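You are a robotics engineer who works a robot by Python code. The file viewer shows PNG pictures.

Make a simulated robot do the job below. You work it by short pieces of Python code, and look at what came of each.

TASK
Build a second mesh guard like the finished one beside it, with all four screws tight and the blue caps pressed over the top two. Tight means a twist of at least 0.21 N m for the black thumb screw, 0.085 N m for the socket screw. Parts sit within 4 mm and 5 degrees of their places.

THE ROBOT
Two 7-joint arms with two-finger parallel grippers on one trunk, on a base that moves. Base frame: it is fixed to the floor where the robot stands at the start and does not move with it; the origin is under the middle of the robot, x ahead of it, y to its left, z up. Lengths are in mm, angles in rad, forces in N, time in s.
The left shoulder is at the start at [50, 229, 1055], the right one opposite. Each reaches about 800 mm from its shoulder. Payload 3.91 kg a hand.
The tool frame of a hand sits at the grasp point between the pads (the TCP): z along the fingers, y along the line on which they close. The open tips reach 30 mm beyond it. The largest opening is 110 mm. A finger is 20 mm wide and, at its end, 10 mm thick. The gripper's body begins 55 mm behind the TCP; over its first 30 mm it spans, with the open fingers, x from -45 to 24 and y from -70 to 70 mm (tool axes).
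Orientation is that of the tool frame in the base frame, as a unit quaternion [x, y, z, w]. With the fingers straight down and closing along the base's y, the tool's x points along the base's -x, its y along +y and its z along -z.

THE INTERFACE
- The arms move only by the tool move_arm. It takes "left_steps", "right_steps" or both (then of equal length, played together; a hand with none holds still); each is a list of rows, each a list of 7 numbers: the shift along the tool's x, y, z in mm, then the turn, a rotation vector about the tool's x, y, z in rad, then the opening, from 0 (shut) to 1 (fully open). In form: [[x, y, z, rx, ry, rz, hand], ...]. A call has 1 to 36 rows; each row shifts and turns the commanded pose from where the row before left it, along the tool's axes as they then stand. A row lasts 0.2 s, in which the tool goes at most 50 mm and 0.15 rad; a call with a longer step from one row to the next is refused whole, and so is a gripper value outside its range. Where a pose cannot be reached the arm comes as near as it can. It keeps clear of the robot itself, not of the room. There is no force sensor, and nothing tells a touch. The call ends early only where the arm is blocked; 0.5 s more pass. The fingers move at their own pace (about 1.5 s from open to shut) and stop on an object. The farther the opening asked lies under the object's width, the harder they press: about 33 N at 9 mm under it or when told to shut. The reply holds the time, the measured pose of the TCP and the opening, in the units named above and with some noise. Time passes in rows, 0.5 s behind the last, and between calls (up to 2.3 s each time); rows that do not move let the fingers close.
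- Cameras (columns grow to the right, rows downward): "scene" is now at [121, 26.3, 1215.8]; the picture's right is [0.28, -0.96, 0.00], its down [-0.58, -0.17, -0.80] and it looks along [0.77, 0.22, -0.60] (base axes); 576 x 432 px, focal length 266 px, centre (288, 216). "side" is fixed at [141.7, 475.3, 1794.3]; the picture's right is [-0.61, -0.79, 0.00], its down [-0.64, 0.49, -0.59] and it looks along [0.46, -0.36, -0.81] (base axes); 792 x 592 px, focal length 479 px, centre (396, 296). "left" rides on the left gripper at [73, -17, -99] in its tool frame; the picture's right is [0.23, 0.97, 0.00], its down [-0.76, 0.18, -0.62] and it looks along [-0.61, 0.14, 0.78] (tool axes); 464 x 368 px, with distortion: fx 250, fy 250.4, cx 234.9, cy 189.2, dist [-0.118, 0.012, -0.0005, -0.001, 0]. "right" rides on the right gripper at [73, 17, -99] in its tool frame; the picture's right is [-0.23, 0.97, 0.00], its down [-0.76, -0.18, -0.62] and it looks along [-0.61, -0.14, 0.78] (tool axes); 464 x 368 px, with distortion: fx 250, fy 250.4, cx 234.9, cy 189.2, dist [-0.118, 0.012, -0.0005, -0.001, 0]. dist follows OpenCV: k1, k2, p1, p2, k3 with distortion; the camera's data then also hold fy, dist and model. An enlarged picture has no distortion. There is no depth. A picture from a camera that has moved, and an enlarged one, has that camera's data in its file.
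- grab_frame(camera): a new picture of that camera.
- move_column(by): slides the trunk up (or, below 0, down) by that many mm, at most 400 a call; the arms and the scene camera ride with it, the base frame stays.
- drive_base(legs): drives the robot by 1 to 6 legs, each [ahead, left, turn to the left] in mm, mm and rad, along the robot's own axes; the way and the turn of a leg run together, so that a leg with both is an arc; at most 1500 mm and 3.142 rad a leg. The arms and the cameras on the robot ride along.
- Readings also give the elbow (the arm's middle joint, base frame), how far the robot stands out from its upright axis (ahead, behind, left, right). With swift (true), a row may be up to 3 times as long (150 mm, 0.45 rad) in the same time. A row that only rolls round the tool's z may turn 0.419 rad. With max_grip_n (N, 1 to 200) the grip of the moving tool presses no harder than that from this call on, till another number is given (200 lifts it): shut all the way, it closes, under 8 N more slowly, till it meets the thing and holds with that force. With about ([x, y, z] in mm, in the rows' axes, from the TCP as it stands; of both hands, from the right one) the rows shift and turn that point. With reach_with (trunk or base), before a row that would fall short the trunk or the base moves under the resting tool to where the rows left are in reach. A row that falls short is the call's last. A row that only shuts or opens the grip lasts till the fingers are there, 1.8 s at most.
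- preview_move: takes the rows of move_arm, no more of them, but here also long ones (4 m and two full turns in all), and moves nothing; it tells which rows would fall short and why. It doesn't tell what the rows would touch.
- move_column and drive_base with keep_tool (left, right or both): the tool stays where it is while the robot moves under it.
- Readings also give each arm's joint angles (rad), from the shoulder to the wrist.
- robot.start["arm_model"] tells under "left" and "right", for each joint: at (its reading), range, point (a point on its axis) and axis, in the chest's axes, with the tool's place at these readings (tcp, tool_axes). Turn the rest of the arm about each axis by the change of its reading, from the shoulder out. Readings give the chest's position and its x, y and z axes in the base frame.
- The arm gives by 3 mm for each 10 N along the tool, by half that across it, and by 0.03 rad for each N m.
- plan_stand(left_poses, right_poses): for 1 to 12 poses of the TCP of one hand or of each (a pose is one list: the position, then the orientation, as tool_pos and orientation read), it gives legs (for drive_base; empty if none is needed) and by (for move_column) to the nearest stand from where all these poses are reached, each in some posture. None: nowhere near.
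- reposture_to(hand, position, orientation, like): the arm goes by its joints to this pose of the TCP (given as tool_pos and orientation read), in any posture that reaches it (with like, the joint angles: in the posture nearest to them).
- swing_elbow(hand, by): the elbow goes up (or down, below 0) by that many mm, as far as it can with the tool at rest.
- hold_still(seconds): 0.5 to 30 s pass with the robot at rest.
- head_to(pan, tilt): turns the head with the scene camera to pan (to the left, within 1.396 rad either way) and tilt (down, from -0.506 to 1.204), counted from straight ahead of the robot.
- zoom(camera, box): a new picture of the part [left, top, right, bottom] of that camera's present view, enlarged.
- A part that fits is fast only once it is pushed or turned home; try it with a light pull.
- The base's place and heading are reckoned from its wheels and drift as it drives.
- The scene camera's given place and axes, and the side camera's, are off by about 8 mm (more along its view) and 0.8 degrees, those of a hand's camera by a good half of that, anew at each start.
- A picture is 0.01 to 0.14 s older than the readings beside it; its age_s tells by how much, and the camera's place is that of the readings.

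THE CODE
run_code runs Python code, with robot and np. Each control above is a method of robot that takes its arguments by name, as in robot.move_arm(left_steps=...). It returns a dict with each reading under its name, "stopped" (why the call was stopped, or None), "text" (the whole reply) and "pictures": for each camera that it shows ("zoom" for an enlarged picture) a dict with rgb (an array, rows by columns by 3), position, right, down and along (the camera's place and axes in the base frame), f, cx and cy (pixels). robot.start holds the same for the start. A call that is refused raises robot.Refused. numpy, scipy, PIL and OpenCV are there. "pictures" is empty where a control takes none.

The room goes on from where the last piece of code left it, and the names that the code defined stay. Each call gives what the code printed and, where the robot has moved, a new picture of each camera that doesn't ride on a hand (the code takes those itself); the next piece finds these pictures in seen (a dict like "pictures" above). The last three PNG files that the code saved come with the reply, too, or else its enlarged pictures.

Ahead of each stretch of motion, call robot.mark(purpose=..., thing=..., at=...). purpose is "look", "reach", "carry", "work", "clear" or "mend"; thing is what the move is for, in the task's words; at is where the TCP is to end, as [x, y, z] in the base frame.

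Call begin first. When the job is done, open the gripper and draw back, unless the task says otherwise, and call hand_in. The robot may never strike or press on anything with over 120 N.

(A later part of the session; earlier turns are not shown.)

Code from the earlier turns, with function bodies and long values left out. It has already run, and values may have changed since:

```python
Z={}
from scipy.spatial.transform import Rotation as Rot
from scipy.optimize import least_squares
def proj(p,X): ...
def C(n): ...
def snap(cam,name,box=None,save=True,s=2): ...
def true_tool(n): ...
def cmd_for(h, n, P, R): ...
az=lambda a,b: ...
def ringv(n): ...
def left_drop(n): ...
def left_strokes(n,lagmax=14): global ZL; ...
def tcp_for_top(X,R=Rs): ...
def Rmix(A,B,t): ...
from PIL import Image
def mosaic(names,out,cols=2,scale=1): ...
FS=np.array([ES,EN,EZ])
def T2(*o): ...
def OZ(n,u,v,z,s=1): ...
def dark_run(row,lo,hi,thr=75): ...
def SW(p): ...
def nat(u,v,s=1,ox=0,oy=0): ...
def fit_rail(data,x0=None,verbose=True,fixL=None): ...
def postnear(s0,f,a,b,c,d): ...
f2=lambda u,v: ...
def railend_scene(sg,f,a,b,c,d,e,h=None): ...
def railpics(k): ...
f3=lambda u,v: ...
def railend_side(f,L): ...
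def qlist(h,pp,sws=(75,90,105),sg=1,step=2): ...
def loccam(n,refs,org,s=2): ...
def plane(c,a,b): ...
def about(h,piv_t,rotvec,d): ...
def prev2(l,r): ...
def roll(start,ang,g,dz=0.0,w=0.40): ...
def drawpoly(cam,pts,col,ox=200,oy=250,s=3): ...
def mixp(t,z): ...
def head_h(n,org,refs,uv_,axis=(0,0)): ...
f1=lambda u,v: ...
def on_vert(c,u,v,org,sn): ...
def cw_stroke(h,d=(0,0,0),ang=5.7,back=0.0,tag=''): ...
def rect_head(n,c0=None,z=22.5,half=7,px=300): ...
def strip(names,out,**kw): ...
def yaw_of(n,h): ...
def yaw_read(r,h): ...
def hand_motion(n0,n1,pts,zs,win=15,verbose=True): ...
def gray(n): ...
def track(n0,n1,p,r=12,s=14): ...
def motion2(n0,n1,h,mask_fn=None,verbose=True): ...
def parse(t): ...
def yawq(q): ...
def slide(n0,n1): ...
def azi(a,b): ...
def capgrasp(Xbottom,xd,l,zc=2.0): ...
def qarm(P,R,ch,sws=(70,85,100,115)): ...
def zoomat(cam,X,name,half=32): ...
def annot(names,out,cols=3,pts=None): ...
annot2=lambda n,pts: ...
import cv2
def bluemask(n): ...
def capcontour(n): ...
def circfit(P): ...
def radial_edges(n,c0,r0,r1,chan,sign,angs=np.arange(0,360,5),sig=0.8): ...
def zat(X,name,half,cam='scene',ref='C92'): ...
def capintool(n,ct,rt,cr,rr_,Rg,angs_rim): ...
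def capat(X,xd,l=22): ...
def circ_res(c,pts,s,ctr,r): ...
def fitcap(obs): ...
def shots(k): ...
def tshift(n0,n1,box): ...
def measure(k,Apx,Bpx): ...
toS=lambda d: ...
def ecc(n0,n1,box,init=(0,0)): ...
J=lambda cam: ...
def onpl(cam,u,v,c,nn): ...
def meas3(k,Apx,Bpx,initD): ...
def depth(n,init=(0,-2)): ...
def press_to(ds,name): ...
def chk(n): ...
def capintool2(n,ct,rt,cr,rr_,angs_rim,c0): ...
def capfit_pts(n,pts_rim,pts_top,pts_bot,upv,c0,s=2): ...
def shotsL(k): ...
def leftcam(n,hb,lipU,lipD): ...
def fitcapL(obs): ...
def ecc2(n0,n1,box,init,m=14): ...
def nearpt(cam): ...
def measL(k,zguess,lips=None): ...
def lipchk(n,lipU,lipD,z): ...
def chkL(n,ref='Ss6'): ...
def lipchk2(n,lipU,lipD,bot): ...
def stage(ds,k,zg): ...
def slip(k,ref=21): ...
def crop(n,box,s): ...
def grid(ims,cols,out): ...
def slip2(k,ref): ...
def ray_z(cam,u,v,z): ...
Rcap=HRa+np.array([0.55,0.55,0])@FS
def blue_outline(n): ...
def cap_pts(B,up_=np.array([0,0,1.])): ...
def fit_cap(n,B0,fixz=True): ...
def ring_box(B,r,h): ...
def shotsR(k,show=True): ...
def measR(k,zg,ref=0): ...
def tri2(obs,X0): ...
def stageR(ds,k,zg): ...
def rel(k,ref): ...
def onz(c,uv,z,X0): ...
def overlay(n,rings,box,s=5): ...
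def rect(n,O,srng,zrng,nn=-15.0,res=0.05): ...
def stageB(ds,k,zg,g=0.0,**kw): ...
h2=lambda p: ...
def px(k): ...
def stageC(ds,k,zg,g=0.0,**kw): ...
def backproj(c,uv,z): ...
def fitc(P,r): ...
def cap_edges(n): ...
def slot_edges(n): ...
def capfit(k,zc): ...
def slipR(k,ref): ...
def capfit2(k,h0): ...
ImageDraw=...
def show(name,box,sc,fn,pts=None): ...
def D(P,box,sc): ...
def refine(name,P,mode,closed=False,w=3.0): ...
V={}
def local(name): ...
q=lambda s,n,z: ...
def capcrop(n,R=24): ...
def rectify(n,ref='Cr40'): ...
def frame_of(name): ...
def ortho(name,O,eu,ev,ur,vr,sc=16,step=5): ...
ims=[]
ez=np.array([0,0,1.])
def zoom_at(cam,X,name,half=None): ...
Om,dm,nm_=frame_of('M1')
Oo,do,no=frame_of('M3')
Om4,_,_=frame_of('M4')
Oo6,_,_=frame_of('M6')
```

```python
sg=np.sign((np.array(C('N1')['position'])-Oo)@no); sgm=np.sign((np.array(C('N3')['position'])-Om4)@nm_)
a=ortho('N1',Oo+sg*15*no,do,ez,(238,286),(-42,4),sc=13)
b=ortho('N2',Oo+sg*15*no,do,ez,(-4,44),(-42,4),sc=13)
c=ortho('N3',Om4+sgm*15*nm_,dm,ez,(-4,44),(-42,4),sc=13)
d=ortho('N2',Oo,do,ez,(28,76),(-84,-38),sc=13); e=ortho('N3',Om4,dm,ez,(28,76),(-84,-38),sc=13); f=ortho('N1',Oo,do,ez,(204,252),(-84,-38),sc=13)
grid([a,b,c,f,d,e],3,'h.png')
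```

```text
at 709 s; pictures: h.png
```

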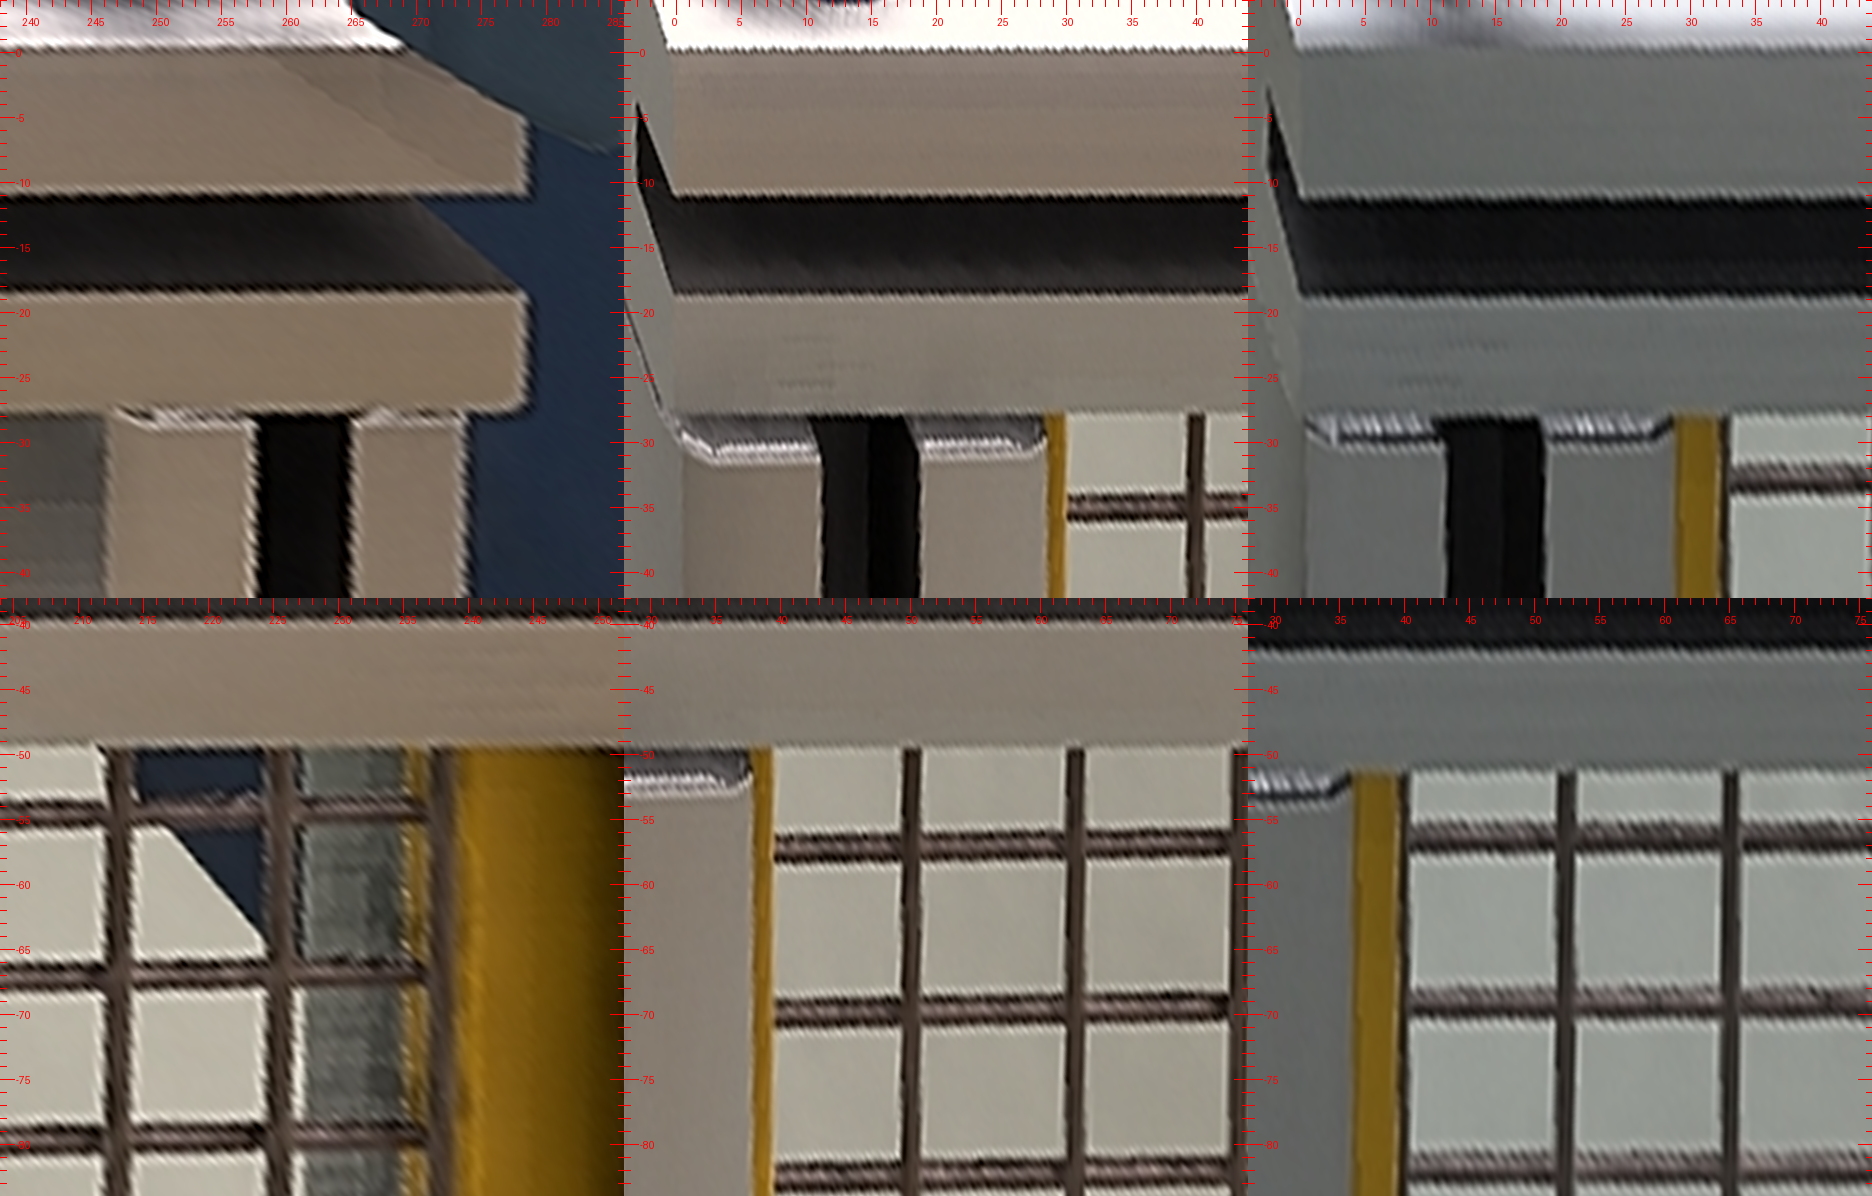

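```python
show('Cr42',(190,170,430,400),5,'a.png'); show('Sr42',(230,330,470,590),4.5,'b.png')
for n in ('Cr42','Sr42','Rr42'):
    v=Rcap-np.array(C(n)['position']); print(n,(FS@v).round(1))
```

```text
Cr42 [ 376.5  237.7 -296.1]
Sr42 [1026.2  153.  -761.5]
Rr42 [ -72.    -9.2 -138. ]
at 709 s; pictures: a.png, b.png
```

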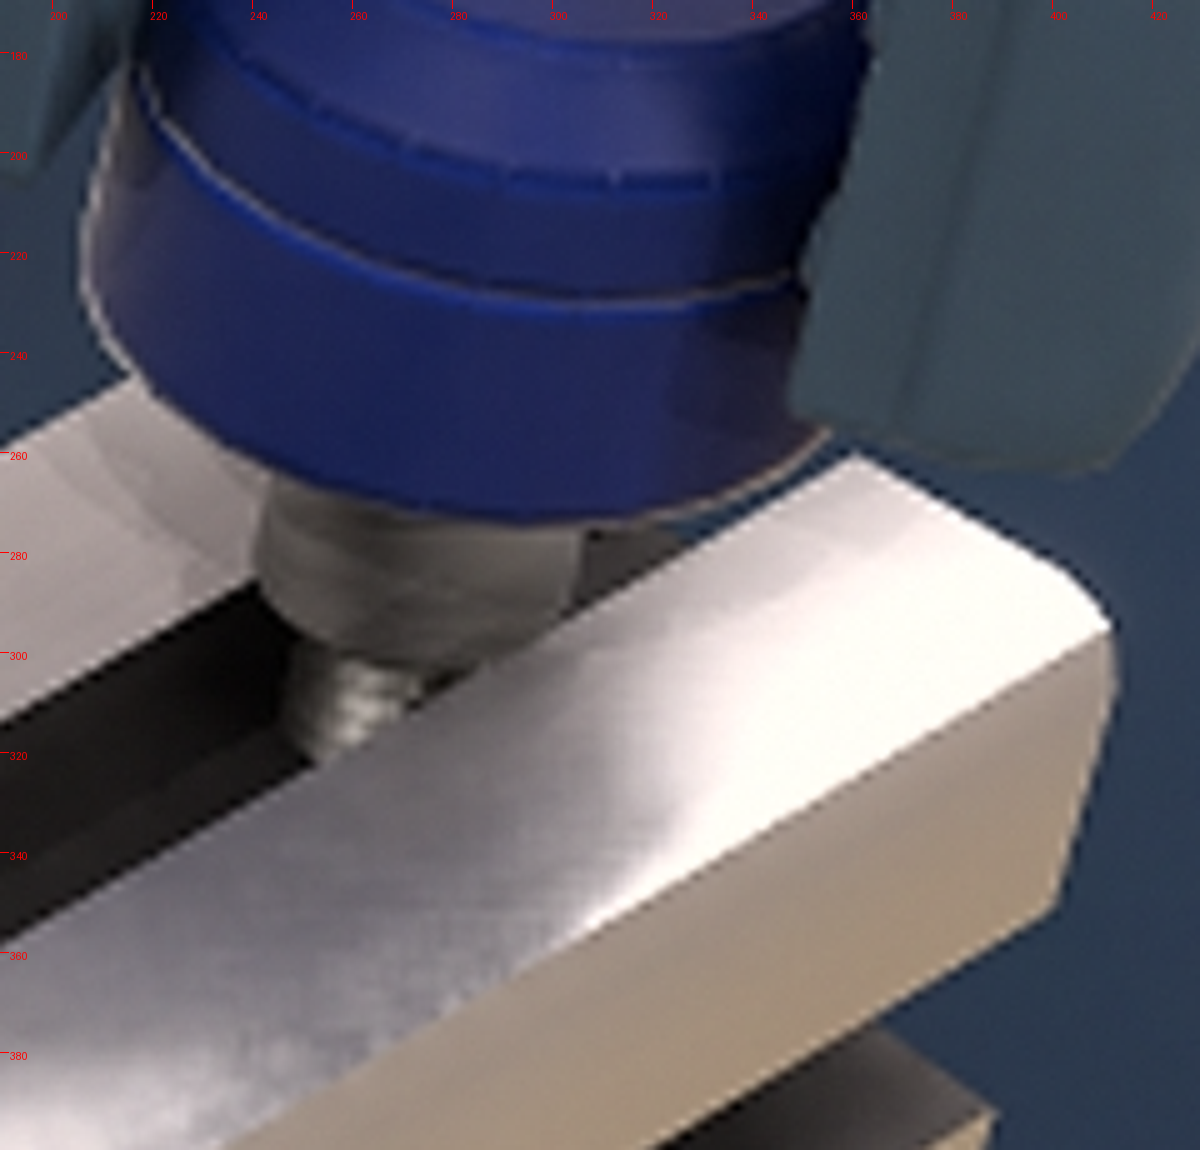

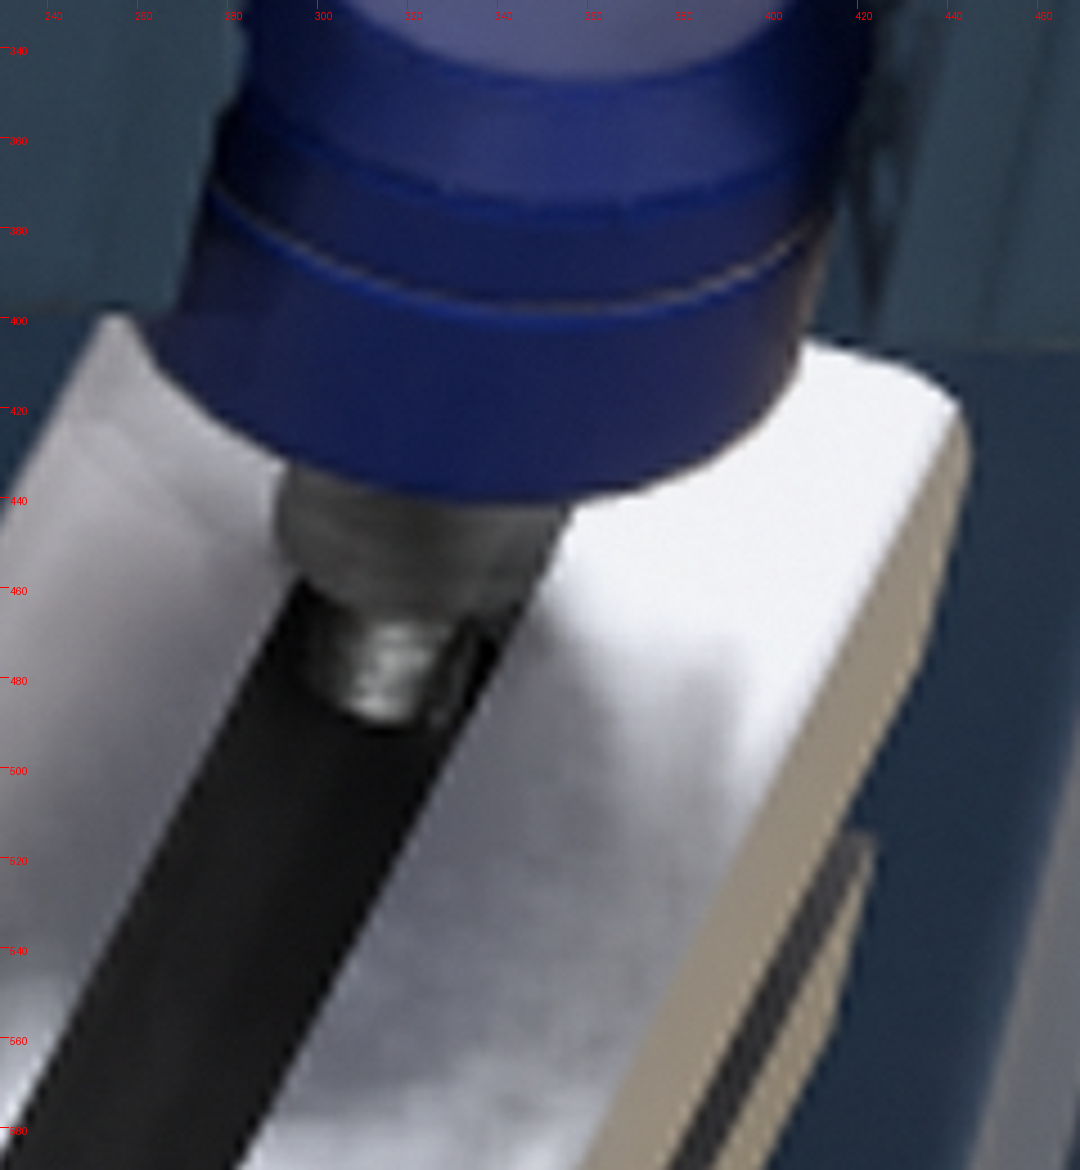

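```python
b,sc=(190,170),5
V['Cr42']=dict(c=D([(856,455)],b,sc),e1=D([(3,720),(248,585)],b,sc),e2=D([(3,944),(840,464)],b,sc),hb=D([(258,585),(275,612),(300,635),(340,652),(390,663),(440,667)],b,sc),sl=D([(268,480),(255,555)],b,sc),sr=D([(583,535),(578,590)],b,sc))
b,sc=(230,330),4.5
V['Sr42']=dict(c=D([(810,341),(880,356)],b,sc),e1=D([(297,588),(3,1133)],b,sc),e2=D([(515,628),(240,1163)],b,sc),hb=D([(283,555),(303,580),(335,605),(380,617),(430,621),(480,617),(520,600)],b,sc),sl=D([(290,465),(275,515)],b,sc),sr=D([(572,512)],b,sc))
FR={}
for nm in ('Cr42','Sr42'):
    v=V[nm]; c=C(nm); z0=Rcap[2]
    e1=backproj(c,refine(nm,v['e1'],'edge',w=2),z0); e2=backproj(c,refine(nm,v['e2'],'edge',w=2),z0); cc=backproj(c,v['c'],z0)
    d=do.copy(); n=no.copy()
    n0=(e1.mean(0)+e2.mean(0))@n/2; s0=cc.mean(0)@d-15
    FR[nm]=d*s0+n*n0+[0,0,z0]; print(nm,'slot w',abs((e1.mean(0)-e2.mean(0))@n).round(2),'origin',FR[nm],'slope',np.polyfit(e2@d,e2@n,1)[0].round(4))
FS2=np.array([do,no,ez])
def locp(nm,uv,h): return ((backproj(C(nm),uv,Rcap[2]+h)-FR[nm])@FS2.T)[:,:2]
def res(x,r=None):
    r=x[3] if r is None else r; out=[]
    for nm in ('Cr42','Sr42'):
        out.append(np.hypot(*(locp(nm,V[nm]['hb'],x[2])-x[:2]).T)-r)
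        o=((np.array(C(nm)['position'])-FR[nm])@FS2.T)[:2]
        for key in ('sl','sr'):
            p=locp(nm,V[nm][key],0); u=(p-o)/np.linalg.norm(p-o,axis=1)[:,None]; w=x[:2]-o
            out.append(np.abs(u[:,0]*w[1]-u[:,1]*w[0])-r)
    return np.concatenate(out)
so=least_squares(res,[0,0,0,5.]); print(so.x.round(2),so.fun.round(2))
so=least_squares(lambda x:res(x,5.0),[0,0,0.]); print(so.x.round(2),so.fun.round(2))
```

```text
Cr42 slot w 7.64 origin [ 757.28 -363.17 1039.2 ] slope 0.0003
Sr42 slot w 7.7 origin [ 757.87 -364.32 1039.2 ] slope -0.0014
[-0.84  0.82 -0.11  4.9 ] [-0.11 -0.07  0.02 -0.12 -0.26 -0.26  0.02 -0.13 -0.08  0.18  0.1   0.18  0.38  0.18  0.03  0.05 -0.03 -0.17 -0.05  0.15]
[-0.83  0.8  -0.03] [-0.15 -0.09  0.02 -0.1  -0.24 -0.26 -0.07 -0.21 -0.2   0.07  0.07  0.18  0.39  0.19  0.03  0.04 -0.08 -0.25 -0.13  0.03]
at 709 s; pictures: none, as the robot has not moved
```

```python
from scipy.ndimage import map_coordinates,gaussian_filter
def railframe(nm,ref):
    """origin of the rail frame in picture nm, from the slot edges and the end edge, seeded by picture ref"""
    c=C(nm); z0=Rcap[2]; O=FR[ref].copy()
    for it in range(2):
        ns=[]
        for sgn in (1,-1):
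            P=proj(c,np.array([O+do*s+no*sgn*3.83 for s in (-38 if nm[0]=='C' else -34,-16)])); ns.append(((backproj(c,refine(nm,P,'edge',w=5 if it==0 else 2.5),z0)-O)@no).mean())
        O=O+no*np.mean(ns)
    return O
def edge_on(nm,uv,nrm,mode,w):
    rgb=Z[nm]['rgb'].astype(float)
    g=gaussian_filter(rgb[...,:2].mean(2) if mode=='line' else (rgb[...,2]-rgb[...,0])/(rgb.sum(2)+30),0.9)
    ts=np.arange(-w,w+.01,0.1); out=[]
    for q,n in zip(uv,nrm):
        v=map_coordinates(g,[q[1]+ts*n[1],q[0]+ts*n[0]],order=3)
        s=-np.gradient(v) if mode=='edge' else v-np.linspace(v[0],v[-1],len(v))
        out.append(ts[np.argmax(s)])
    return np.array(out)
def circ(x,r,h,ang):
    Rm=Rot.from_rotvec(np.radians([-x[4],x[3],0])).as_matrix()
    return x[:3]+np.c_[r*np.cos(ang),r*np.sin(ang),0*ang+h]@Rm.T
def cap_pose(views,x0,spans,verbose=True,RG=(11.8,7.95),fixtilt=False):
    x=np.array(x0,float)
    for it,w in enumerate((5,3,2.2)):
        obs=[]
        for (nm,O,F),sp in zip(views,spans):
            c=C(nm); o=(np.array(c['position'])-O)@F.T; a0=np.arctan2(o[1],o[0]); ang=a0+np.radians(np.arange(sp[0],sp[1]+.1,3))
            uv=proj(c,O+circ(x,*RG,ang)@F); T=np.gradient(uv,axis=0); T/=np.linalg.norm(T,axis=1)[:,None]; N=np.c_[-T[:,1],T[:,0]]
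            t=edge_on(nm,uv,N,'line',w); obs.append((c,O,F,ang,uv+t[:,None]*N,N,c['f']/np.linalg.norm(o)))
        def res(y):
            y=np.r_[y,x0[3:]] if fixtilt else y
            return np.concatenate([((proj(c,O+circ(y,*RG,ang)@F)-p)*N).sum(1)/k for c,O,F,ang,p,N,k in obs]+[0.005*np.array(y[3:])])
        so=least_squares(res,x[:3] if fixtilt else x,loss='soft_l1',f_scale=0.05); x=np.r_[so.x,x0[3:]] if fixtilt else so.x
    gc=circ(x,0,RG[1],np.zeros(1))[0]
    return x,gc-[0,0,RG[1]],so.fun.std()
Fm=np.array([dm,nm_,ez])
O1,d1,n1=frame_of('M1'); O4,d4,n4=frame_of('M4')
print('model',cap_pose([('M1',O1+15*d1,np.array([d1,n1,ez])),('M4',O4+15*d4,np.array([d4,n4,ez]))],[0,0,0,0,0],[(-70,70)]*2))
O1,d1,n1=frame_of('M3'); O4,d4,n4=frame_of('M6')
print('left',cap_pose([('M3',O1+15*d1,np.array([d1,n1,ez])),('M6',O4+15*d4,np.array([d4,n4,ez]))],[0,0,-0.4,0,0],[(-70,70)]*2))
def cap_k(k,z,span=((-75,75),(-75,75)),x0=(-0.7,0.7),**kw):
    vs=[]
    for p in ('Cr','Sr'):
        nm=p+str(k); ref=p+'42'
        # shift of the rail's end corner against picture 42
        if p=='Cr': dpx=ecc2(ref,nm,(330,345,410,425),(0,0),m=16)[0]; X=FR[ref]+do*15-no*15-ez*15
        else: dpx=ecc2(ref,nm,(372,505,436,578),(0,0),m=10)[0]; X=FR[ref]+do*15-no*15-ez*19
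        uv=proj(C(ref),X)[0]+dpx; Xn=backproj(C(nm),uv[None],X[2])[0]
        vs.append((nm,FR[ref]+(Xn-X),FS2))
    return cap_pose(vs,[x0[0],x0[1],z,0,0],span,**kw)
for k,z in ((6,1),(19,1),(40,1),(50,1.4),(15,-0.2),(27,0)):
    x,gc,r=cap_k(k,z); print(k,'base',x.round(2),'groove centre',gc.round(2),'rms %.2f'%r,'| upright fit',cap_k(k,z,fixtilt=True)[1].round(2))
```

```text
model (array([ 0.2 ,  0.13,  0.06, -0.92, -0.64]), array([0.07, 0.04, 0.06]), np.float64(0.08789984983069707))
left (array([ 0.48, -0.22, -0.25, -2.87,  0.25]), array([ 0.08, -0.18, -0.26]), np.float64(0.1713917365892971))
6 base [ 0.37  0.71  1.48 -1.11 -1.33] groove centre [0.22 0.53 1.48] rms 0.05 | upright fit [0.13 0.34 1.34]
19 base [ 0.36  0.7   1.44 -1.02 -1.21] groove centre [0.22 0.53 1.44] rms 0.06 | upright fit [0.13 0.36 1.31]
40 base [ 0.23  0.6   1.4  -0.74 -0.95] groove centre [0.12 0.47 1.4 ] rms 0.07 | upright fit [0.07 0.34 1.29]
50 base [-1.82  0.5   1.97  4.82 -0.49] groove centre [-1.15  0.43  1.94] rms 0.15 | upright fit [0.1  0.23 1.99]
15 base [ 0.07  0.68  0.15 -1.56 -0.23] groove centre [-0.14  0.65  0.14] rms 0.08 | upright fit [-0.37  0.63  0.05]
27 base [ 0.18  0.44  0.44 -1.81 -0.07] groove centre [-0.07  0.43  0.43] rms 0.09 | upright fit [-0.33  0.44  0.32]
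at 709 s; pictures: none, as the robot has not moved
```

```python
def hand_view(k):
    n='Rr%d'%k; c=dict(C(n)); L,Rr_=slot_edges(n); Pt,Rt=true_tool(n)
    hb=ecc2('Sr0','Sr%d'%k,(440,40,590,100),(0,5),m=30)[0][1]
    return n,c,L,Rr_,Pt,hb
ims=[]
for k in (15,27,13,26,38,39,4,40):
    ims.append(Image.fromarray(Z['Rr%d'%k]['rgb']).resize((464,368)))
    ImageDraw.Draw(ims[-1]).text((5,5),str(k),fill=(255,255,0))
for k in (15,27,13,26,38,39,4,40):
    im=Image.fromarray(Z['Sr%d'%k]['rgb']).crop((220,300,460,530)).resize((464,445),Image.BICUBIC).crop((0,40,464,408)); ImageDraw.Draw(im).text((5,5),str(k),fill=(255,255,0)); ims.append(im)
grid(ims,4,'h.png'); print(Z['Rr38']['f'],Z['Rr38']['rgb'].shape)
```

```text
1140.3 (374, 464, 3)
at 709 s; pictures: h.png
```

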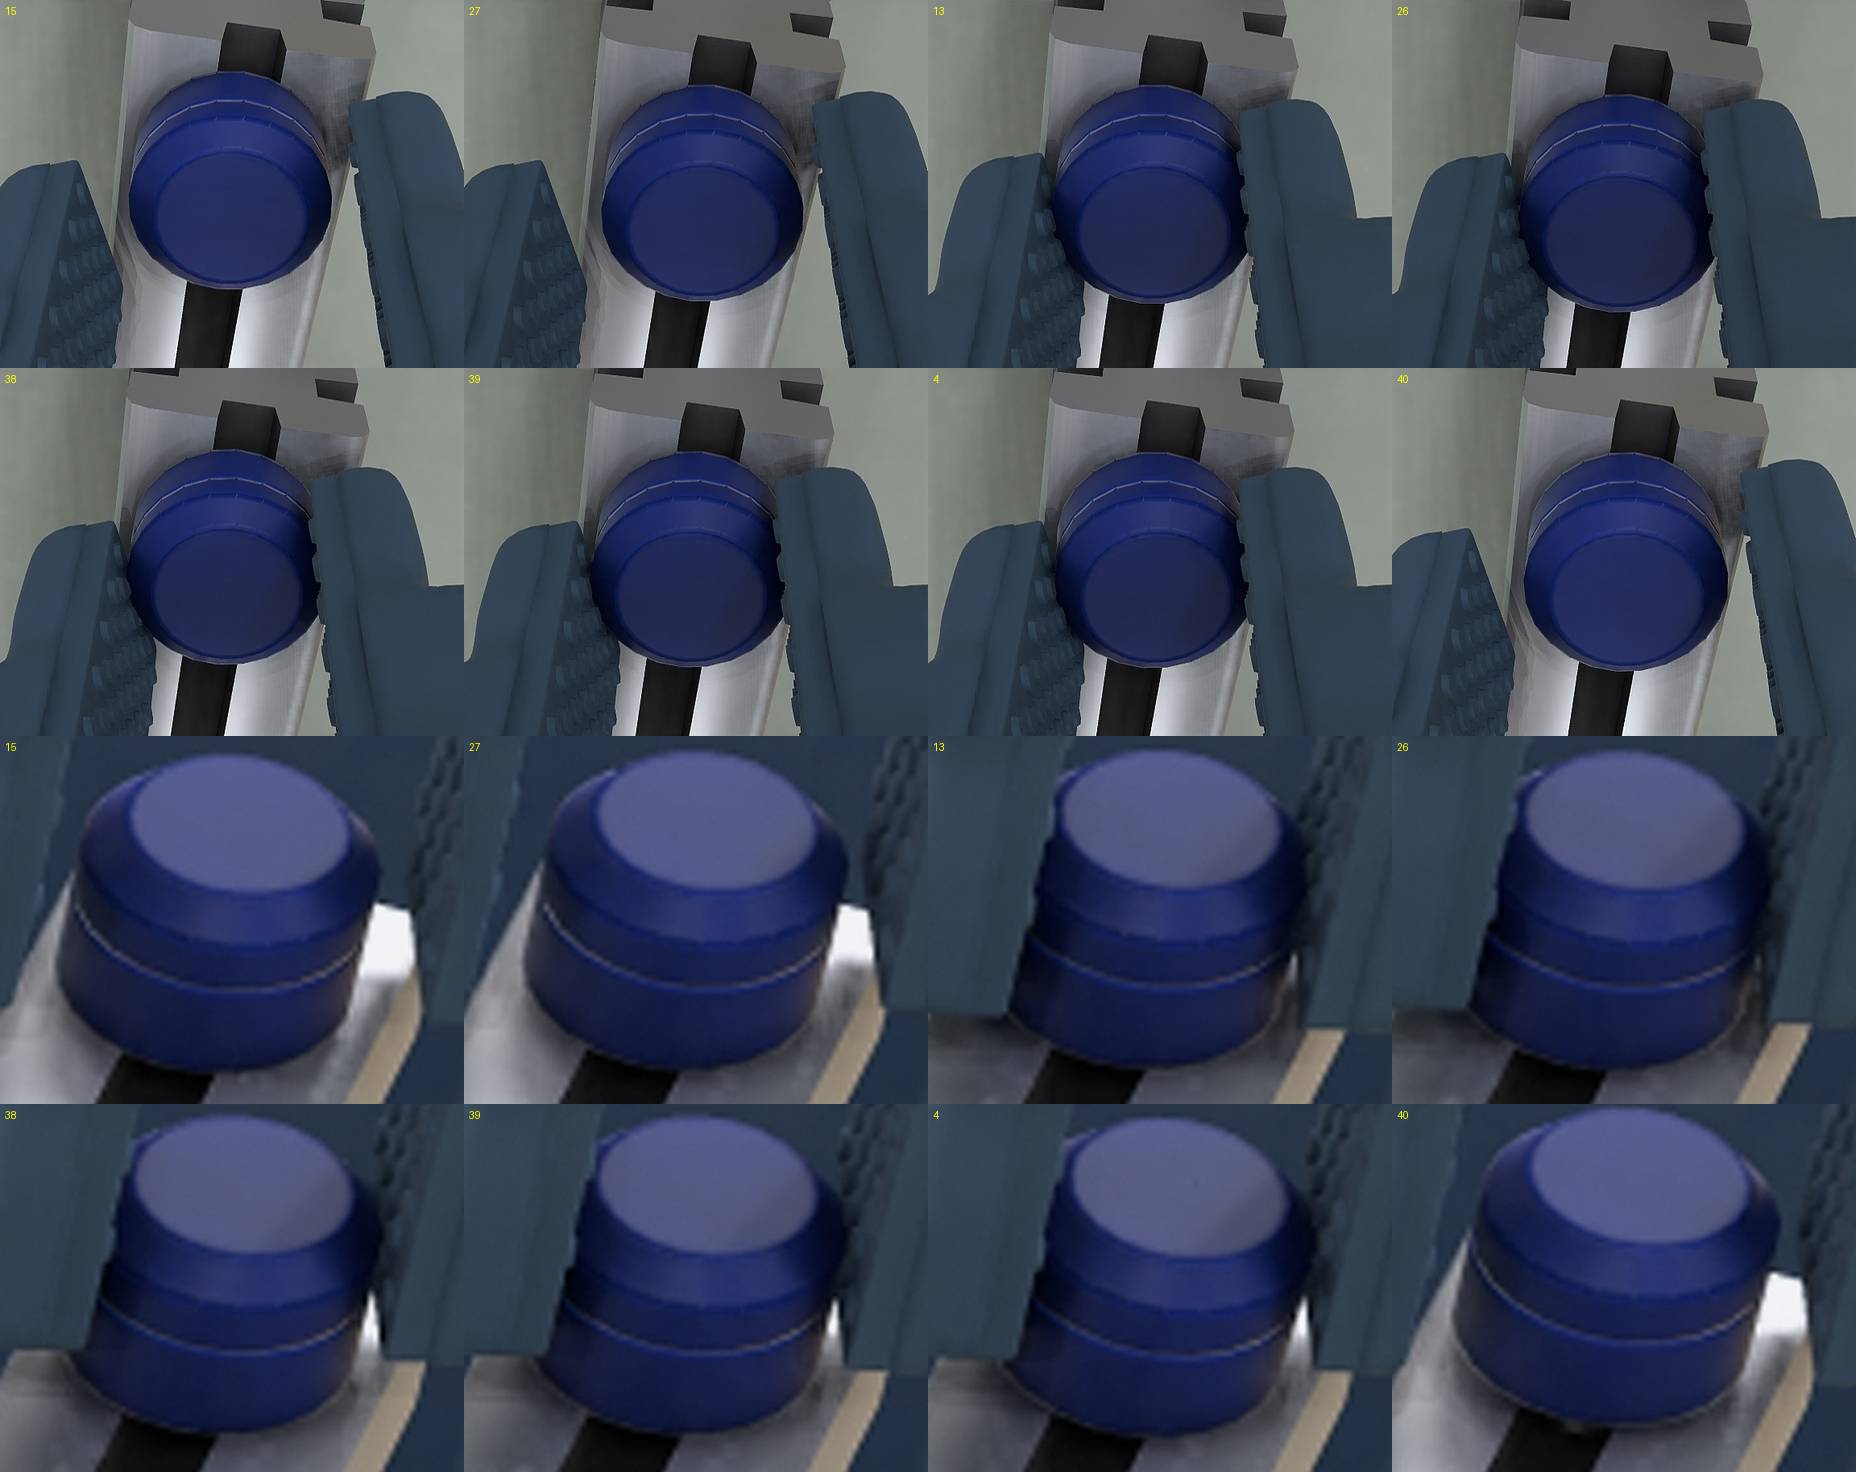

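```python
_G={}
def gimg(nm):
    if nm not in _G: _G[nm]=gaussian_filter(np.log(Z[nm]['rgb'].astype(float)+12),(0.8,0.8,0))
    return _G[nm]
def prof(nm,uv,N,ts):
    g=gimg(nm); X=uv[:,None,0]+ts*N[:,None,0]; Y=uv[:,None,1]+ts*N[:,None,1]
    p=np.stack([map_coordinates(g[...,c],[Y,X],order=1,mode='nearest') for c in range(3)],-1); return np.gradient(p,axis=1)
def match(n0,uv0,n1,uv1,N,half=4,search=4):
    st=0.2; ts=np.arange(-half,half+.01,st); t2=np.arange(-half-search,half+search+.01,st)
    a=prof(n0,uv0,N,ts); b=prof(n1,uv1,N,t2); L=len(ts)
    W=np.lib.stride_tricks.sliding_window_view(b,L,axis=1)  # n,shift,3,L
    a=a.transpose(0,2,1); sc=np.einsum('nscl,ncl->ns',W,a)/(np.sqrt((W**2).sum((2,3)))*np.sqrt((a**2).sum((1,2)))[:,None]+1e-9)
    i=np.clip(sc.argmax(1),1,sc.shape[1]-2); r=np.arange(len(i)); y0,y1,y2=sc[r,i-1],sc[r,i],sc[r,i+1]
    return (i+np.clip(0.5*(y0-y2)/(y0-2*y1+y2-1e-9),-1,1))*st-search,y1
def line3(a,b,n=14): 
    P=np.linspace(np.array(a,float),np.array(b,float),n); return P,np.tile((P[-1]-P[0])/np.linalg.norm(P[-1]-P[0]),(n,1))
def arc3(r,h,a0,a1,step=4):
    a=np.radians(np.arange(a0,a1+.1,step)); return np.c_[r*np.cos(a),r*np.sin(a),0*a+h],np.c_[-np.sin(a),np.cos(a),0*a]
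def cat(L): return np.concatenate([l[0] for l in L]),np.concatenate([l[1] for l in L])
RAILF={'Cr':cat([line3((-36,3.83,0),(-15,3.83,0)),line3((-36,-3.83,0),(-17,-3.83,0)),line3((-25,-15,-11.2),(12,-15,-11.2)),line3((15,-15,-4.5),(15,-15,-10),10),line3((-30,-14.3,-0.8),(-5,-14.3,-0.8))]),
       'Sr':cat([line3((-34,3.83,0),(-15,3.83,0)),line3((-34,-3.83,0),(-15,-3.83,0)),line3((15,-15,-20),(15,-15,-27),10),line3((15,-15,-4.5),(15,-15,-10),10),line3((-20,-15,-11.2),(12,-15,-11.2))]),
       'Rr':cat([line3((-33,3.83,0),(-24,3.83,0)),line3((-33,-3.83,0),(-24,-3.83,0)),line3((15,4.8,0),(15,12,0)),line3((15,-4.8,0),(15,-12,0)),line3((15,-2.5,-6),(15,2.5,-6),8),line3((15,3.75,-0.8),(15,3.4,-5),8),line3((15,-3.75,-0.8),(15,-3.4,-5),8),line3((15,-10,-11.6),(15,-14,-11.2),8),line3((15,-15,-3),(15,-15,-10),8),line3((15,15,-3),(15,15,-8),8)])}
CAPF={'Cr':cat([arc3(11.9,0.3,150,255),arc3(11.8,7.95,150,255),arc3(11.9,11.9,160,250),arc3(8.9,15.3,0,356,8)]),
      'Sr':cat([arc3(11.9,0.3,150,245),arc3(11.8,7.95,145,245),arc3(11.9,11.9,150,240),arc3(8.9,15.3,0,356,8)]),
      'Rr':cat([arc3(11.9,0.3,-40,50),arc3(11.8,7.95,-40,50),arc3(11.9,11.9,-40,50),arc3(11.9,11.9,145,225),arc3(8.9,15.3,0,356,8)])}
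def camv(nm,y):
    c=dict(C(nm)); c['position']=np.array(c['position'])+y[:3]@FS2; Rm=Rot.from_rotvec(np.radians(y[3:])).as_matrix()
    for a in ('right','down','along'): c[a]=Rm@np.array(c[a])
    return c
O_=FR['Cr42']
def pj(c,P): return proj(c,O_+P@FS2)
def nrm(c,P,T):
    t=pj(c,P+0.1*T)-pj(c,P); t/=np.linalg.norm(t,axis=1)[:,None]; return np.c_[-t[:,1],t[:,0]]
def overlay(nm,y,x=(-0.35,0.55,0.1,0,0)):
    c=camv(nm,y); im=Image.fromarray(Z[nm]['rgb']); s=1.6 if nm[0]=='R' else 1.3 if nm[0]=='C' else 1; im=im.resize((int(im.size[0]*s),int(im.size[1]*s)),Image.BICUBIC); dr=ImageDraw.Draw(im)
    for P,col in((RAILF[nm[:2]][0],(255,0,0)),(capT(np.array(x),CAPF[nm[:2]][0]),(255,255,0))):
        for u,v in (pj(c,P)+.5)*s: dr.ellipse([u-1,v-1,u+1,v+1],fill=col)
    return im
def capT(x,P): return x[:3]+P@Rot.from_rotvec(np.radians([-x[4],x[3],0])).as_matrix().T
# seed the reference (15) by its end-face corners / slot edges
Y0={'Cr':np.zeros(6),'Sr':np.r_[(FR['Cr42']-FR['Sr42'])@FS2.T,0,0,0]}
uvp=np.array([(227,23),(279,30),(286,50),(223,45)]) 
c=C('Rr15'); L_,R_=slot_edges('Rr15')
def rs(y):
    cc=camv('Rr15',np.r_[y,0,0,0]); q=lambda uv:(backproj(cc,uv,O_[2])-O_)@FS2.T
    return np.r_[np.sort([np.median(q(L_)[:,1]),np.median(q(R_)[:,1])])-[-3.83,3.83],(pj(cc,np.array([(15,-3.35,-6),(15,3.35,-6),(15,3.83,0)]))-uvp[:3]*[1,374/368]).ravel()/8]
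so=least_squares(rs,np.zeros(3)); print(so.x,so.fun.round(2)); Y0['Rr']=np.r_[so.x,0,0,0]
grid([overlay('Cr15',Y0['Cr']),overlay('Sr15',Y0['Sr']),overlay('Rr15',Y0['Rr'])],3,'h.png')
```

```text
[31.45  8.07 83.84] [-1.12  3.89  6.13  1.18 -4.57 -0.3  -5.74 -1.37]
at 709 s; pictures: none, as the robot has not moved
```

```python
def rs(y):
    cc=camv('Rr15',np.r_[y,0,0,0]); q=lambda uv:(backproj(cc,uv,O_[2])-O_)@FS2.T
    return np.r_[np.sort([np.median(q(L_)[:,1]),np.median(q(R_)[:,1])])-[-3.83,3.83],(pj(cc,np.array([(15,3.35,-6),(15,-3.35,-6),(15,-3.83,0)]))-uvp[:3]*[1,374/368]).ravel()/8,0.15*y[2]]
so=least_squares(rs,np.zeros(3)); print(so.x,so.fun.round(2)); Y0['Rr']=np.r_[so.x,0,0,0]
grid([overlay('Cr15',Y0['Cr']),overlay('Sr15',Y0['Sr']),overlay('Rr15',Y0['Rr'])],3,'h.png')
```

```text
[-1.95  0.83  0.27] [ 0.13  0.13 -0.24 -0.06  0.09  0.   -0.1   0.02  0.04]
at 709 s; pictures: none, as the robot has not moved
```

View /tmp/h.png

```text
The path /tmp/h.png does not exist. Please provide a valid path.
```

```python
import os; print(os.getcwd())
ims=[overlay('Cr15',Y0['Cr']),overlay('Sr15',Y0['Sr']),overlay('Rr15',Y0['Rr'])]
W=Image.new('RGB',(1584,1200)); 
for i,im in enumerate(ims): W.paste(im,((i%2)*792,(i//2)*600))
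W.save('o.png')
```

```text
/workdir/runs/start0
at 709 s; pictures: o.png
```

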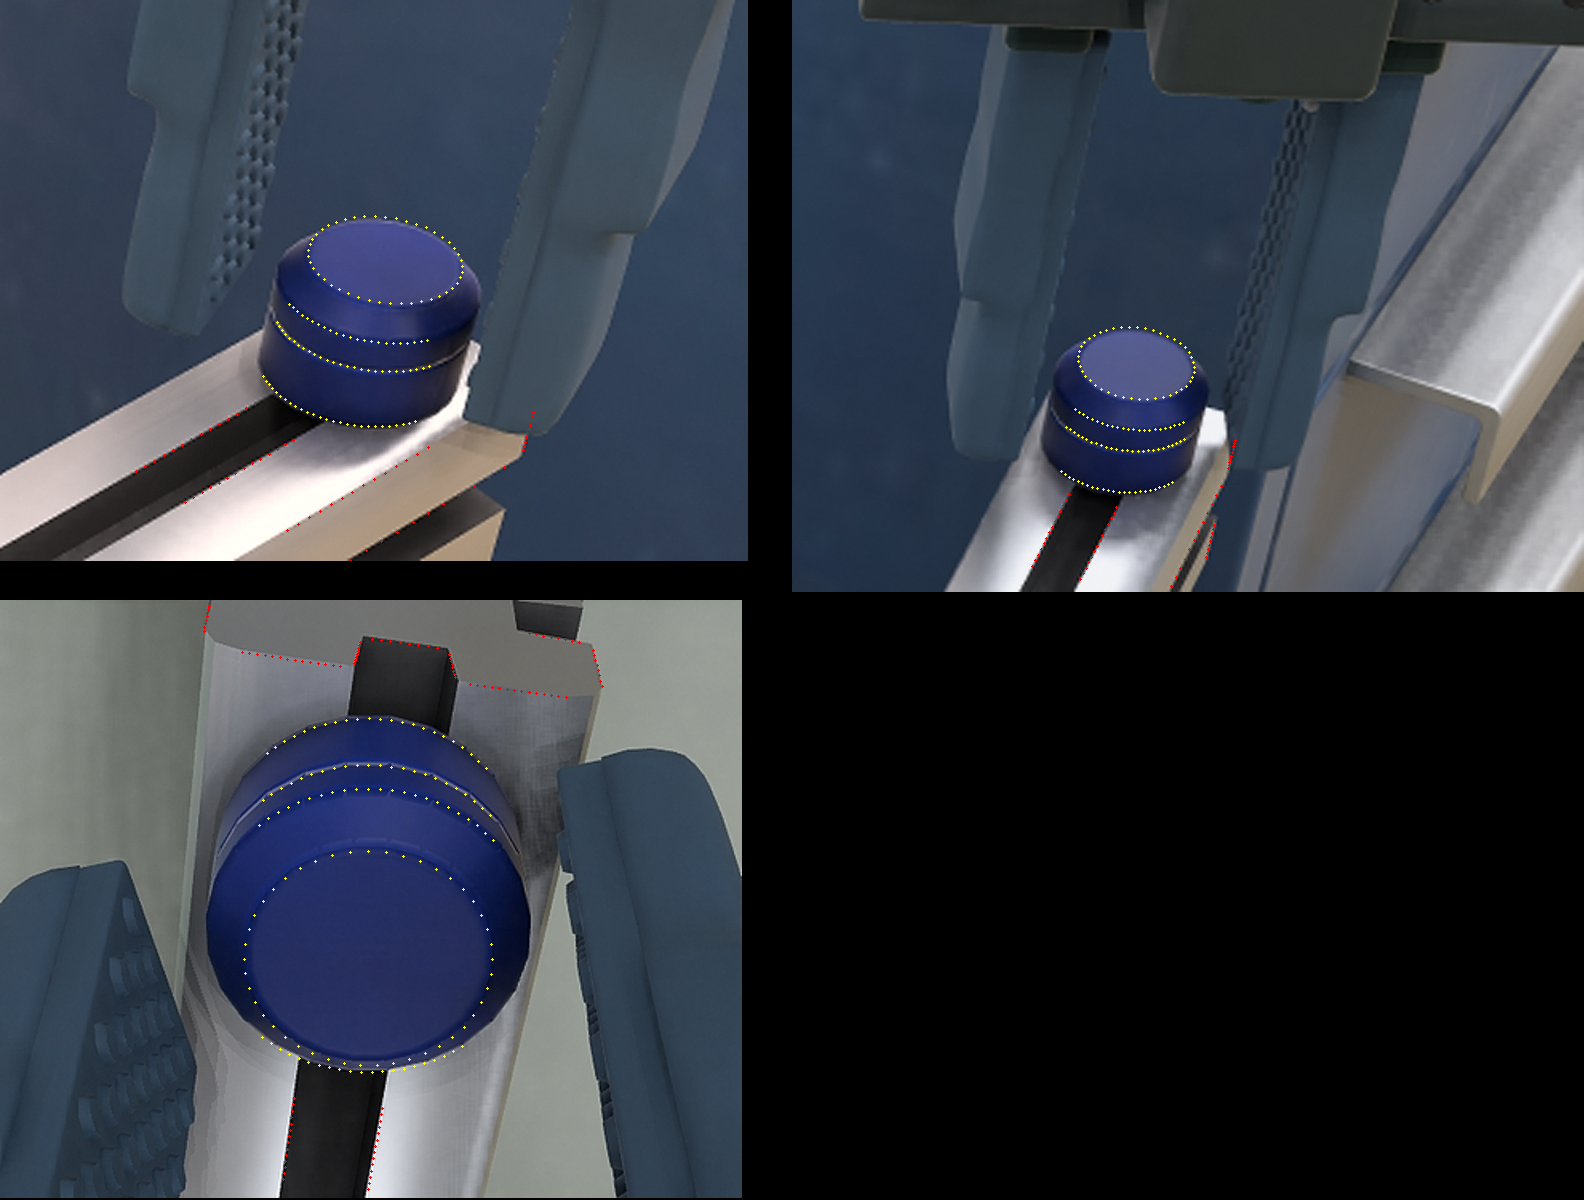

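```python
RAILF['Cr']=cat([line3((-36,3.83,0),(-15,3.83,0)),line3((-36,-3.83,0),(-17,-3.83,0)),line3((-5,-15,-11.2),(12,-15,-11.2)),line3((15,-15,-8.7),(15,-15,-10.3),6),line3((15,-15,-19.5),(15,-15,-23.5),12),line3((-30,-14.3,-0.8),(-5,-14.3,-0.8)),line3((15,-14.2,-18.6),(15,-11,-18.4),8)])
X15=np.array([-0.35,0.55,0.1,0,0])
def camfit(p,k,ref=15):
    n0=p+str(ref); n1=p+str(k); c0=camv(n0,Y0[p]); P,T=RAILF[p]; uv0=pj(c0,P); N=nrm(c0,P,T); y=Y0[p].copy(); H,W=Z[n1]['rgb'].shape[:2]
    scale=c0['f']/np.linalg.norm(np.array(c0['position'])-O_)
    for srch,thr in ((18 if p=='Rr' else 10,0.8),(5,0.8),(2.5,0.88)):
        uv1=pj(camv(n1,y),P); d,s=match(n0,uv0,n1,uv1,N,search=srch)
        ok=(s>thr)&(np.minimum(uv0,uv1).min(1)>7)&(np.maximum(uv0,uv1)[:,1]<H-7); tgt=uv1+d[:,None]*N
        wp=np.array([.02,.02,.02,1,1,1])*(1 if p=='Rr' else 1); wp[3:]*=(1 if p=='Rr' else 30)
        so=least_squares(lambda y:np.r_[((pj(camv(n1,y),P)-tgt)*N).sum(1)[ok]/scale*5,wp*(y-Y0[p])*5],y,loss='soft_l1',f_scale=0.3); y=so.x
    return y,ok.mean(),np.median(np.abs(so.fun))/5
def pose5(k,z0,ref=15,verbose=True):
    Y={p:camfit(p,k) for p in ('Cr','Sr','Rr')}; x=X15.copy(); x[2]=z0
    for srch,thr in ((9,0.8),(4,0.8),(2,0.85)):
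        obs=[]
        for p in Y:
            c0=camv(p+str(ref),Y0[p]); c1=camv(p+str(k),Y[p][0]); P,T=CAPF[p]; P0=capT(X15,P); N=nrm(c0,P0,T); uv1=pj(c1,capT(x,P))
            d,s=match(p+str(ref),pj(c0,P0),p+str(k),uv1,N,search=srch); ok=s>thr
            obs.append((c1,P[ok],(uv1+d[:,None]*N)[ok],N[ok],c0['f']/np.linalg.norm(np.array(c0['position'])-O_)))
        so=least_squares(lambda x:np.concatenate([((pj(c,capT(x,P))-t)*N).sum(1)/sc for c,P,t,N,sc in obs]),x,loss='soft_l1',f_scale=0.04); x=so.x
    if verbose: print('%3d base s %.2f n %.2f z %.2f  tilt s %.1f n %.1f | res %.3f'%(k,*x,np.median(np.abs(so.fun))),[len(o[1]) for o in obs],'cam',[(round(v[1],2),round(v[2],3)) for v in Y.values()])
    return x
for k,z in ((15,0.1),(16,0.1),(27,.3),(28,.3),(29,.3),(30,.3),(13,.4),(14,.4),(26,.3),(4,.3),(5,.3),(38,.5),(39,.5),(6,1.3),(19,1.3),(40,1.3),(0,1.3),(41,1.2),(11,2.2),(12,1.9),(23,1.9),(24,1.9),(25,1.8),(45,1.9),(46,1.9),(47,1.8),(48,1.8),(49,1.8),(50,1.8),(3,3),(10,3.2),(22,3.4),(37,3.2),(44,3.7)):
    try: pose5(k,z)
    except Exception as e: print(k,'fail',e)
```

```text
15 base s -0.35 n 0.55 z 0.10  tilt s -0.0 n 0.0 | res 0.001 [122, 118, 135] cam [(np.float64(1.0), np.float64(0.0)), (np.float64(0.95), np.float64(0.0)), (np.float64(0.97), np.float64(0.001))]
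 16 base s -0.39 n 0.52 z 0.11  tilt s -0.0 n 0.1 | res 0.017 [113, 116, 130] cam [(np.float64(0.9), np.float64(0.008)), (np.float64(0.84), np.float64(0.012)), (np.float64(0.88), np.float64(0.011))]
 27 base s -0.31 n 0.33 z 0.47  tilt s 0.0 n -0.0 | res 0.043 [122, 113, 130] cam [(np.float64(0.98), np.float64(0.01)), (np.float64(0.9), np.float64(0.034)), (np.float64(0.84), np.float64(0.013))]
 28 base s -0.30 n 0.30 z 0.43  tilt s -0.1 n 0.2 | res 0.032 [118, 112, 130] cam [(np.float64(0.91), np.float64(0.01)), (np.float64(0.87), np.float64(0.01)), (np.float64(0.85), np.float64(0.011))]
 29 base s -0.37 n 0.46 z 0.41  tilt s -0.0 n -0.3 | res 0.033 [116, 109, 133] cam [(np.float64(0.89), np.float64(0.01)), (np.float64(0.87), np.float64(0.012)), (np.float64(0.86), np.float64(0.014))]
 30 base s -0.37 n 0.49 z 0.43  tilt s 0.0 n -0.3 | res 0.035 [115, 111, 133] cam [(np.float64(0.89), np.float64(0.002)), (np.float64(0.87), np.float64(0.012)), (np.float64(0.86), np.float64(0.015))]
 13 base s -0.24 n 0.36 z 0.52  tilt s -0.0 n 0.0 | res 0.022 [109, 112, 128] cam [(np.float64(0.89), np.float64(0.017)), (np.float64(0.82), np.float64(0.012)), (np.float64(0.82), np.float64(0.012))]
 14 base s -0.25 n 0.35 z 0.53  tilt s 0.0 n 0.0 | res 0.026 [112, 113, 126] cam [(np.float64(0.88), np.float64(0.017)), (np.float64(0.85), np.float64(0.007)), (np.float64(0.81), np.float64(0.012))]
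 26 base s -0.29 n 0.35 z 0.47  tilt s -0.1 n 0.0 | res 0.043 [110, 109, 123] cam [(np.float64(0.89), np.float64(0.016)), (np.float64(0.84), np.float64(0.021)), (np.float64(0.77), np.float64(0.007))]
  4 base s -0.49 n 0.34 z 0.77  tilt s 0.4 n -2.4 | res 0.028 [112, 110, 117] cam [(np.float64(0.88), np.float64(0.015)), (np.float64(0.85), np.float64(0.013)), (np.float64(0.83), np.float64(0.008))]
  5 base s -0.41 n 0.30 z 0.67  tilt s 0.4 n -2.1 | res 0.028 [112, 110, 121] cam [(np.float64(0.89), np.float64(0.014)), (np.float64(0.85), np.float64(0.014)), (np.float64(0.84), np.float64(0.008))]
 38 base s -0.18 n 0.42 z 0.73  tilt s -0.2 n -0.2 | res 0.036 [112, 114, 127] cam [(np.float64(0.89), np.float64(0.012)), (np.float64(0.87), np.float64(0.012)), (np.float64(0.86), np.float64(0.013))]
 39 base s -0.17 n 0.36 z 0.63  tilt s -0.1 n -0.0 | res 0.039 [114, 112, 125] cam [(np.float64(0.88), np.float64(0.012)), (np.float64(0.85), np.float64(0.012)), (np.float64(0.79), np.float64(0.007))]
  6 base s -0.24 n 0.45 z 1.52  tilt s 0.6 n -0.8 | res 0.022 [109, 111, 119] cam [(np.float64(1.0), np.float64(0.009)), (np.float64(0.87), np.float64(0.015)), (np.float64(0.85), np.float64(0.014))]
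 19 base s -0.28 n 0.44 z 1.50  tilt s 0.8 n -0.8 | res 0.025 [103, 110, 119] cam [(np.float64(0.95), np.float64(0.006)), (np.float64(0.89), np.float64(0.005)), (np.float64(0.85), np.float64(0.008))]
 40 base s -0.27 n 0.40 z 1.51  tilt s 0.8 n -0.7 | res 0.032 [108, 111, 119] cam [(np.float64(0.99), np.float64(0.012)), (np.float64(0.92), np.float64(0.015)), (np.float64(0.84), np.float64(0.018))]
  0 base s -0.33 n 0.50 z 1.79  tilt s 0.7 n -2.5 | res 0.032 [96, 104, 114] cam [(np.float64(0.89), np.float64(0.01)), (np.float64(0.87), np.float64(0.018)), (np.float64(0.87), np.float64(0.01))]
 41 base s -0.32 n 0.47 z 1.44  tilt s 0.6 n -0.3 | res 0.029 [94, 108, 115] cam [(np.float64(0.89), np.float64(0.01)), (np.float64(0.87), np.float64(0.011)), (np.float64(0.81), np.float64(0.013))]
 11 base s -0.33 n 0.30 z 2.37  tilt s -0.4 n -0.1 | res 0.034 [95, 100, 112] cam [(np.float64(0.88), np.float64(0.019)), (np.float64(0.85), np.float64(0.011)), (np.float64(0.86), np.float64(0.012))]
 12 base s -0.30 n 0.33 z 2.34  tilt s -0.4 n -0.1 | res 0.030 [92, 99, 113] cam [(np.float64(0.89), np.float64(0.01)), (np.float64(0.85), np.float64(0.01)), (np.float64(0.86), np.float64(0.011))]
 23 base s -0.39 n 0.35 z 2.34  tilt s -0.1 n -0.0 | res 0.033 [94, 101, 112] cam [(np.float64(0.89), np.float64(0.019)), (np.float64(0.87), np.float64(0.015)), (np.float64(0.81), np.float64(0.009))]
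 24 base s -0.40 n 0.33 z 2.32  tilt s -0.2 n -0.1 | res 0.037 [94, 101, 114] cam [(np.float64(0.89), np.float64(0.016)), (np.float64(0.87), np.float64(0.016)), (np.float64(0.81), np.float64(0.008))]
 25 base s -0.42 n 0.37 z 2.18  tilt s 0.2 n -1.7 | res 0.033 [96, 100, 113] cam [(np.float64(0.88), np.float64(0.01)), (np.float64(0.87), np.float64(0.011)), (np.float64(0.82), np.float64(0.01))]
 45 base s -0.38 n 0.23 z 2.27  tilt s 0.4 n -0.6 | res 0.035 [96, 99, 113] cam [(np.float64(0.89), np.float64(0.019)), (np.float64(0.87), np.float64(0.012)), (np.float64(0.85), np.float64(0.008))]
 46 base s -0.40 n 0.24 z 2.22  tilt s 0.4 n -1.1 | res 0.036 [93, 101, 114] cam [(np.float64(0.89), np.float64(0.019)), (np.float64(0.87), np.float64(0.011)), (np.float64(0.83), np.float64(0.008))]
 47 base s -0.43 n 0.26 z 2.07  tilt s 1.5 n -2.2 | res 0.045 [94, 101, 110] cam [(np.float64(0.89), np.float64(0.01)), (np.float64(0.85), np.float64(0.007)), (np.float64(0.8), np.float64(0.01))]
 48 base s -0.42 n 0.23 z 2.12  tilt s 3.2 n -0.8 | res 0.049 [95, 100, 112] cam [(np.float64(0.89), np.float64(0.014)), (np.float64(0.84), np.float64(0.006)), (np.float64(0.78), np.float64(0.012))]
 49 base s -0.43 n 0.28 z 2.18  tilt s 3.4 n -0.2 | res 0.049 [91, 97, 108] cam [(np.float64(0.88), np.float64(0.021)), (np.float64(0.82), np.float64(0.007)), (np.float64(0.76), np.float64(0.012))]
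 50 base s -0.30 n 0.37 z 1.95  tilt s 1.8 n -0.7 | res 0.050 [103, 100, 117] cam [(np.float64(1.0), np.float64(0.023)), (np.float64(0.87), np.float64(0.011)), (np.float64(0.91), np.float64(0.013))]
  3 base s -1.15 n 0.73 z 3.43  tilt s 0.7 n -2.4 | res 0.042 [96, 99, 113] cam [(np.float64(0.88), np.float64(0.003)), (np.float64(0.87), np.float64(0.017)), (np.float64(0.87), np.float64(0.01))]
 10 base s -0.74 n 0.77 z 3.64  tilt s -0.0 n 0.0 | res 0.022 [95, 91, 114] cam [(np.float64(0.88), np.float64(0.006)), (np.float64(0.87), np.float64(0.015)), (np.float64(0.86), np.float64(0.018))]
 22 base s -0.50 n 0.23 z 4.12  tilt s 0.1 n 0.1 | res 0.025 [93, 100, 112] cam [(np.float64(0.89), np.float64(0.008)), (np.float64(0.87), np.float64(0.021)), (np.float64(0.84), np.float64(0.011))]
 37 base s -0.97 n 0.51 z 3.65  tilt s 0.0 n -0.2 | res 0.036 [98, 101, 115] cam [(np.float64(0.89), np.float64(0.01)), (np.float64(0.87), np.float64(0.014)), (np.float64(0.86), np.float64(0.013))]
 44 base s -0.89 n 0.60 z 4.15  tilt s 0.6 n -0.4 | res 0.031 [93, 104, 115] cam [(np.float64(0.88), np.float64(0.01)), (np.float64(0.87), np.float64(0.013)), (np.float64(0.87), np.float64(0.015))]
at 709 s; pictures: none, as the robot has not moved
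```

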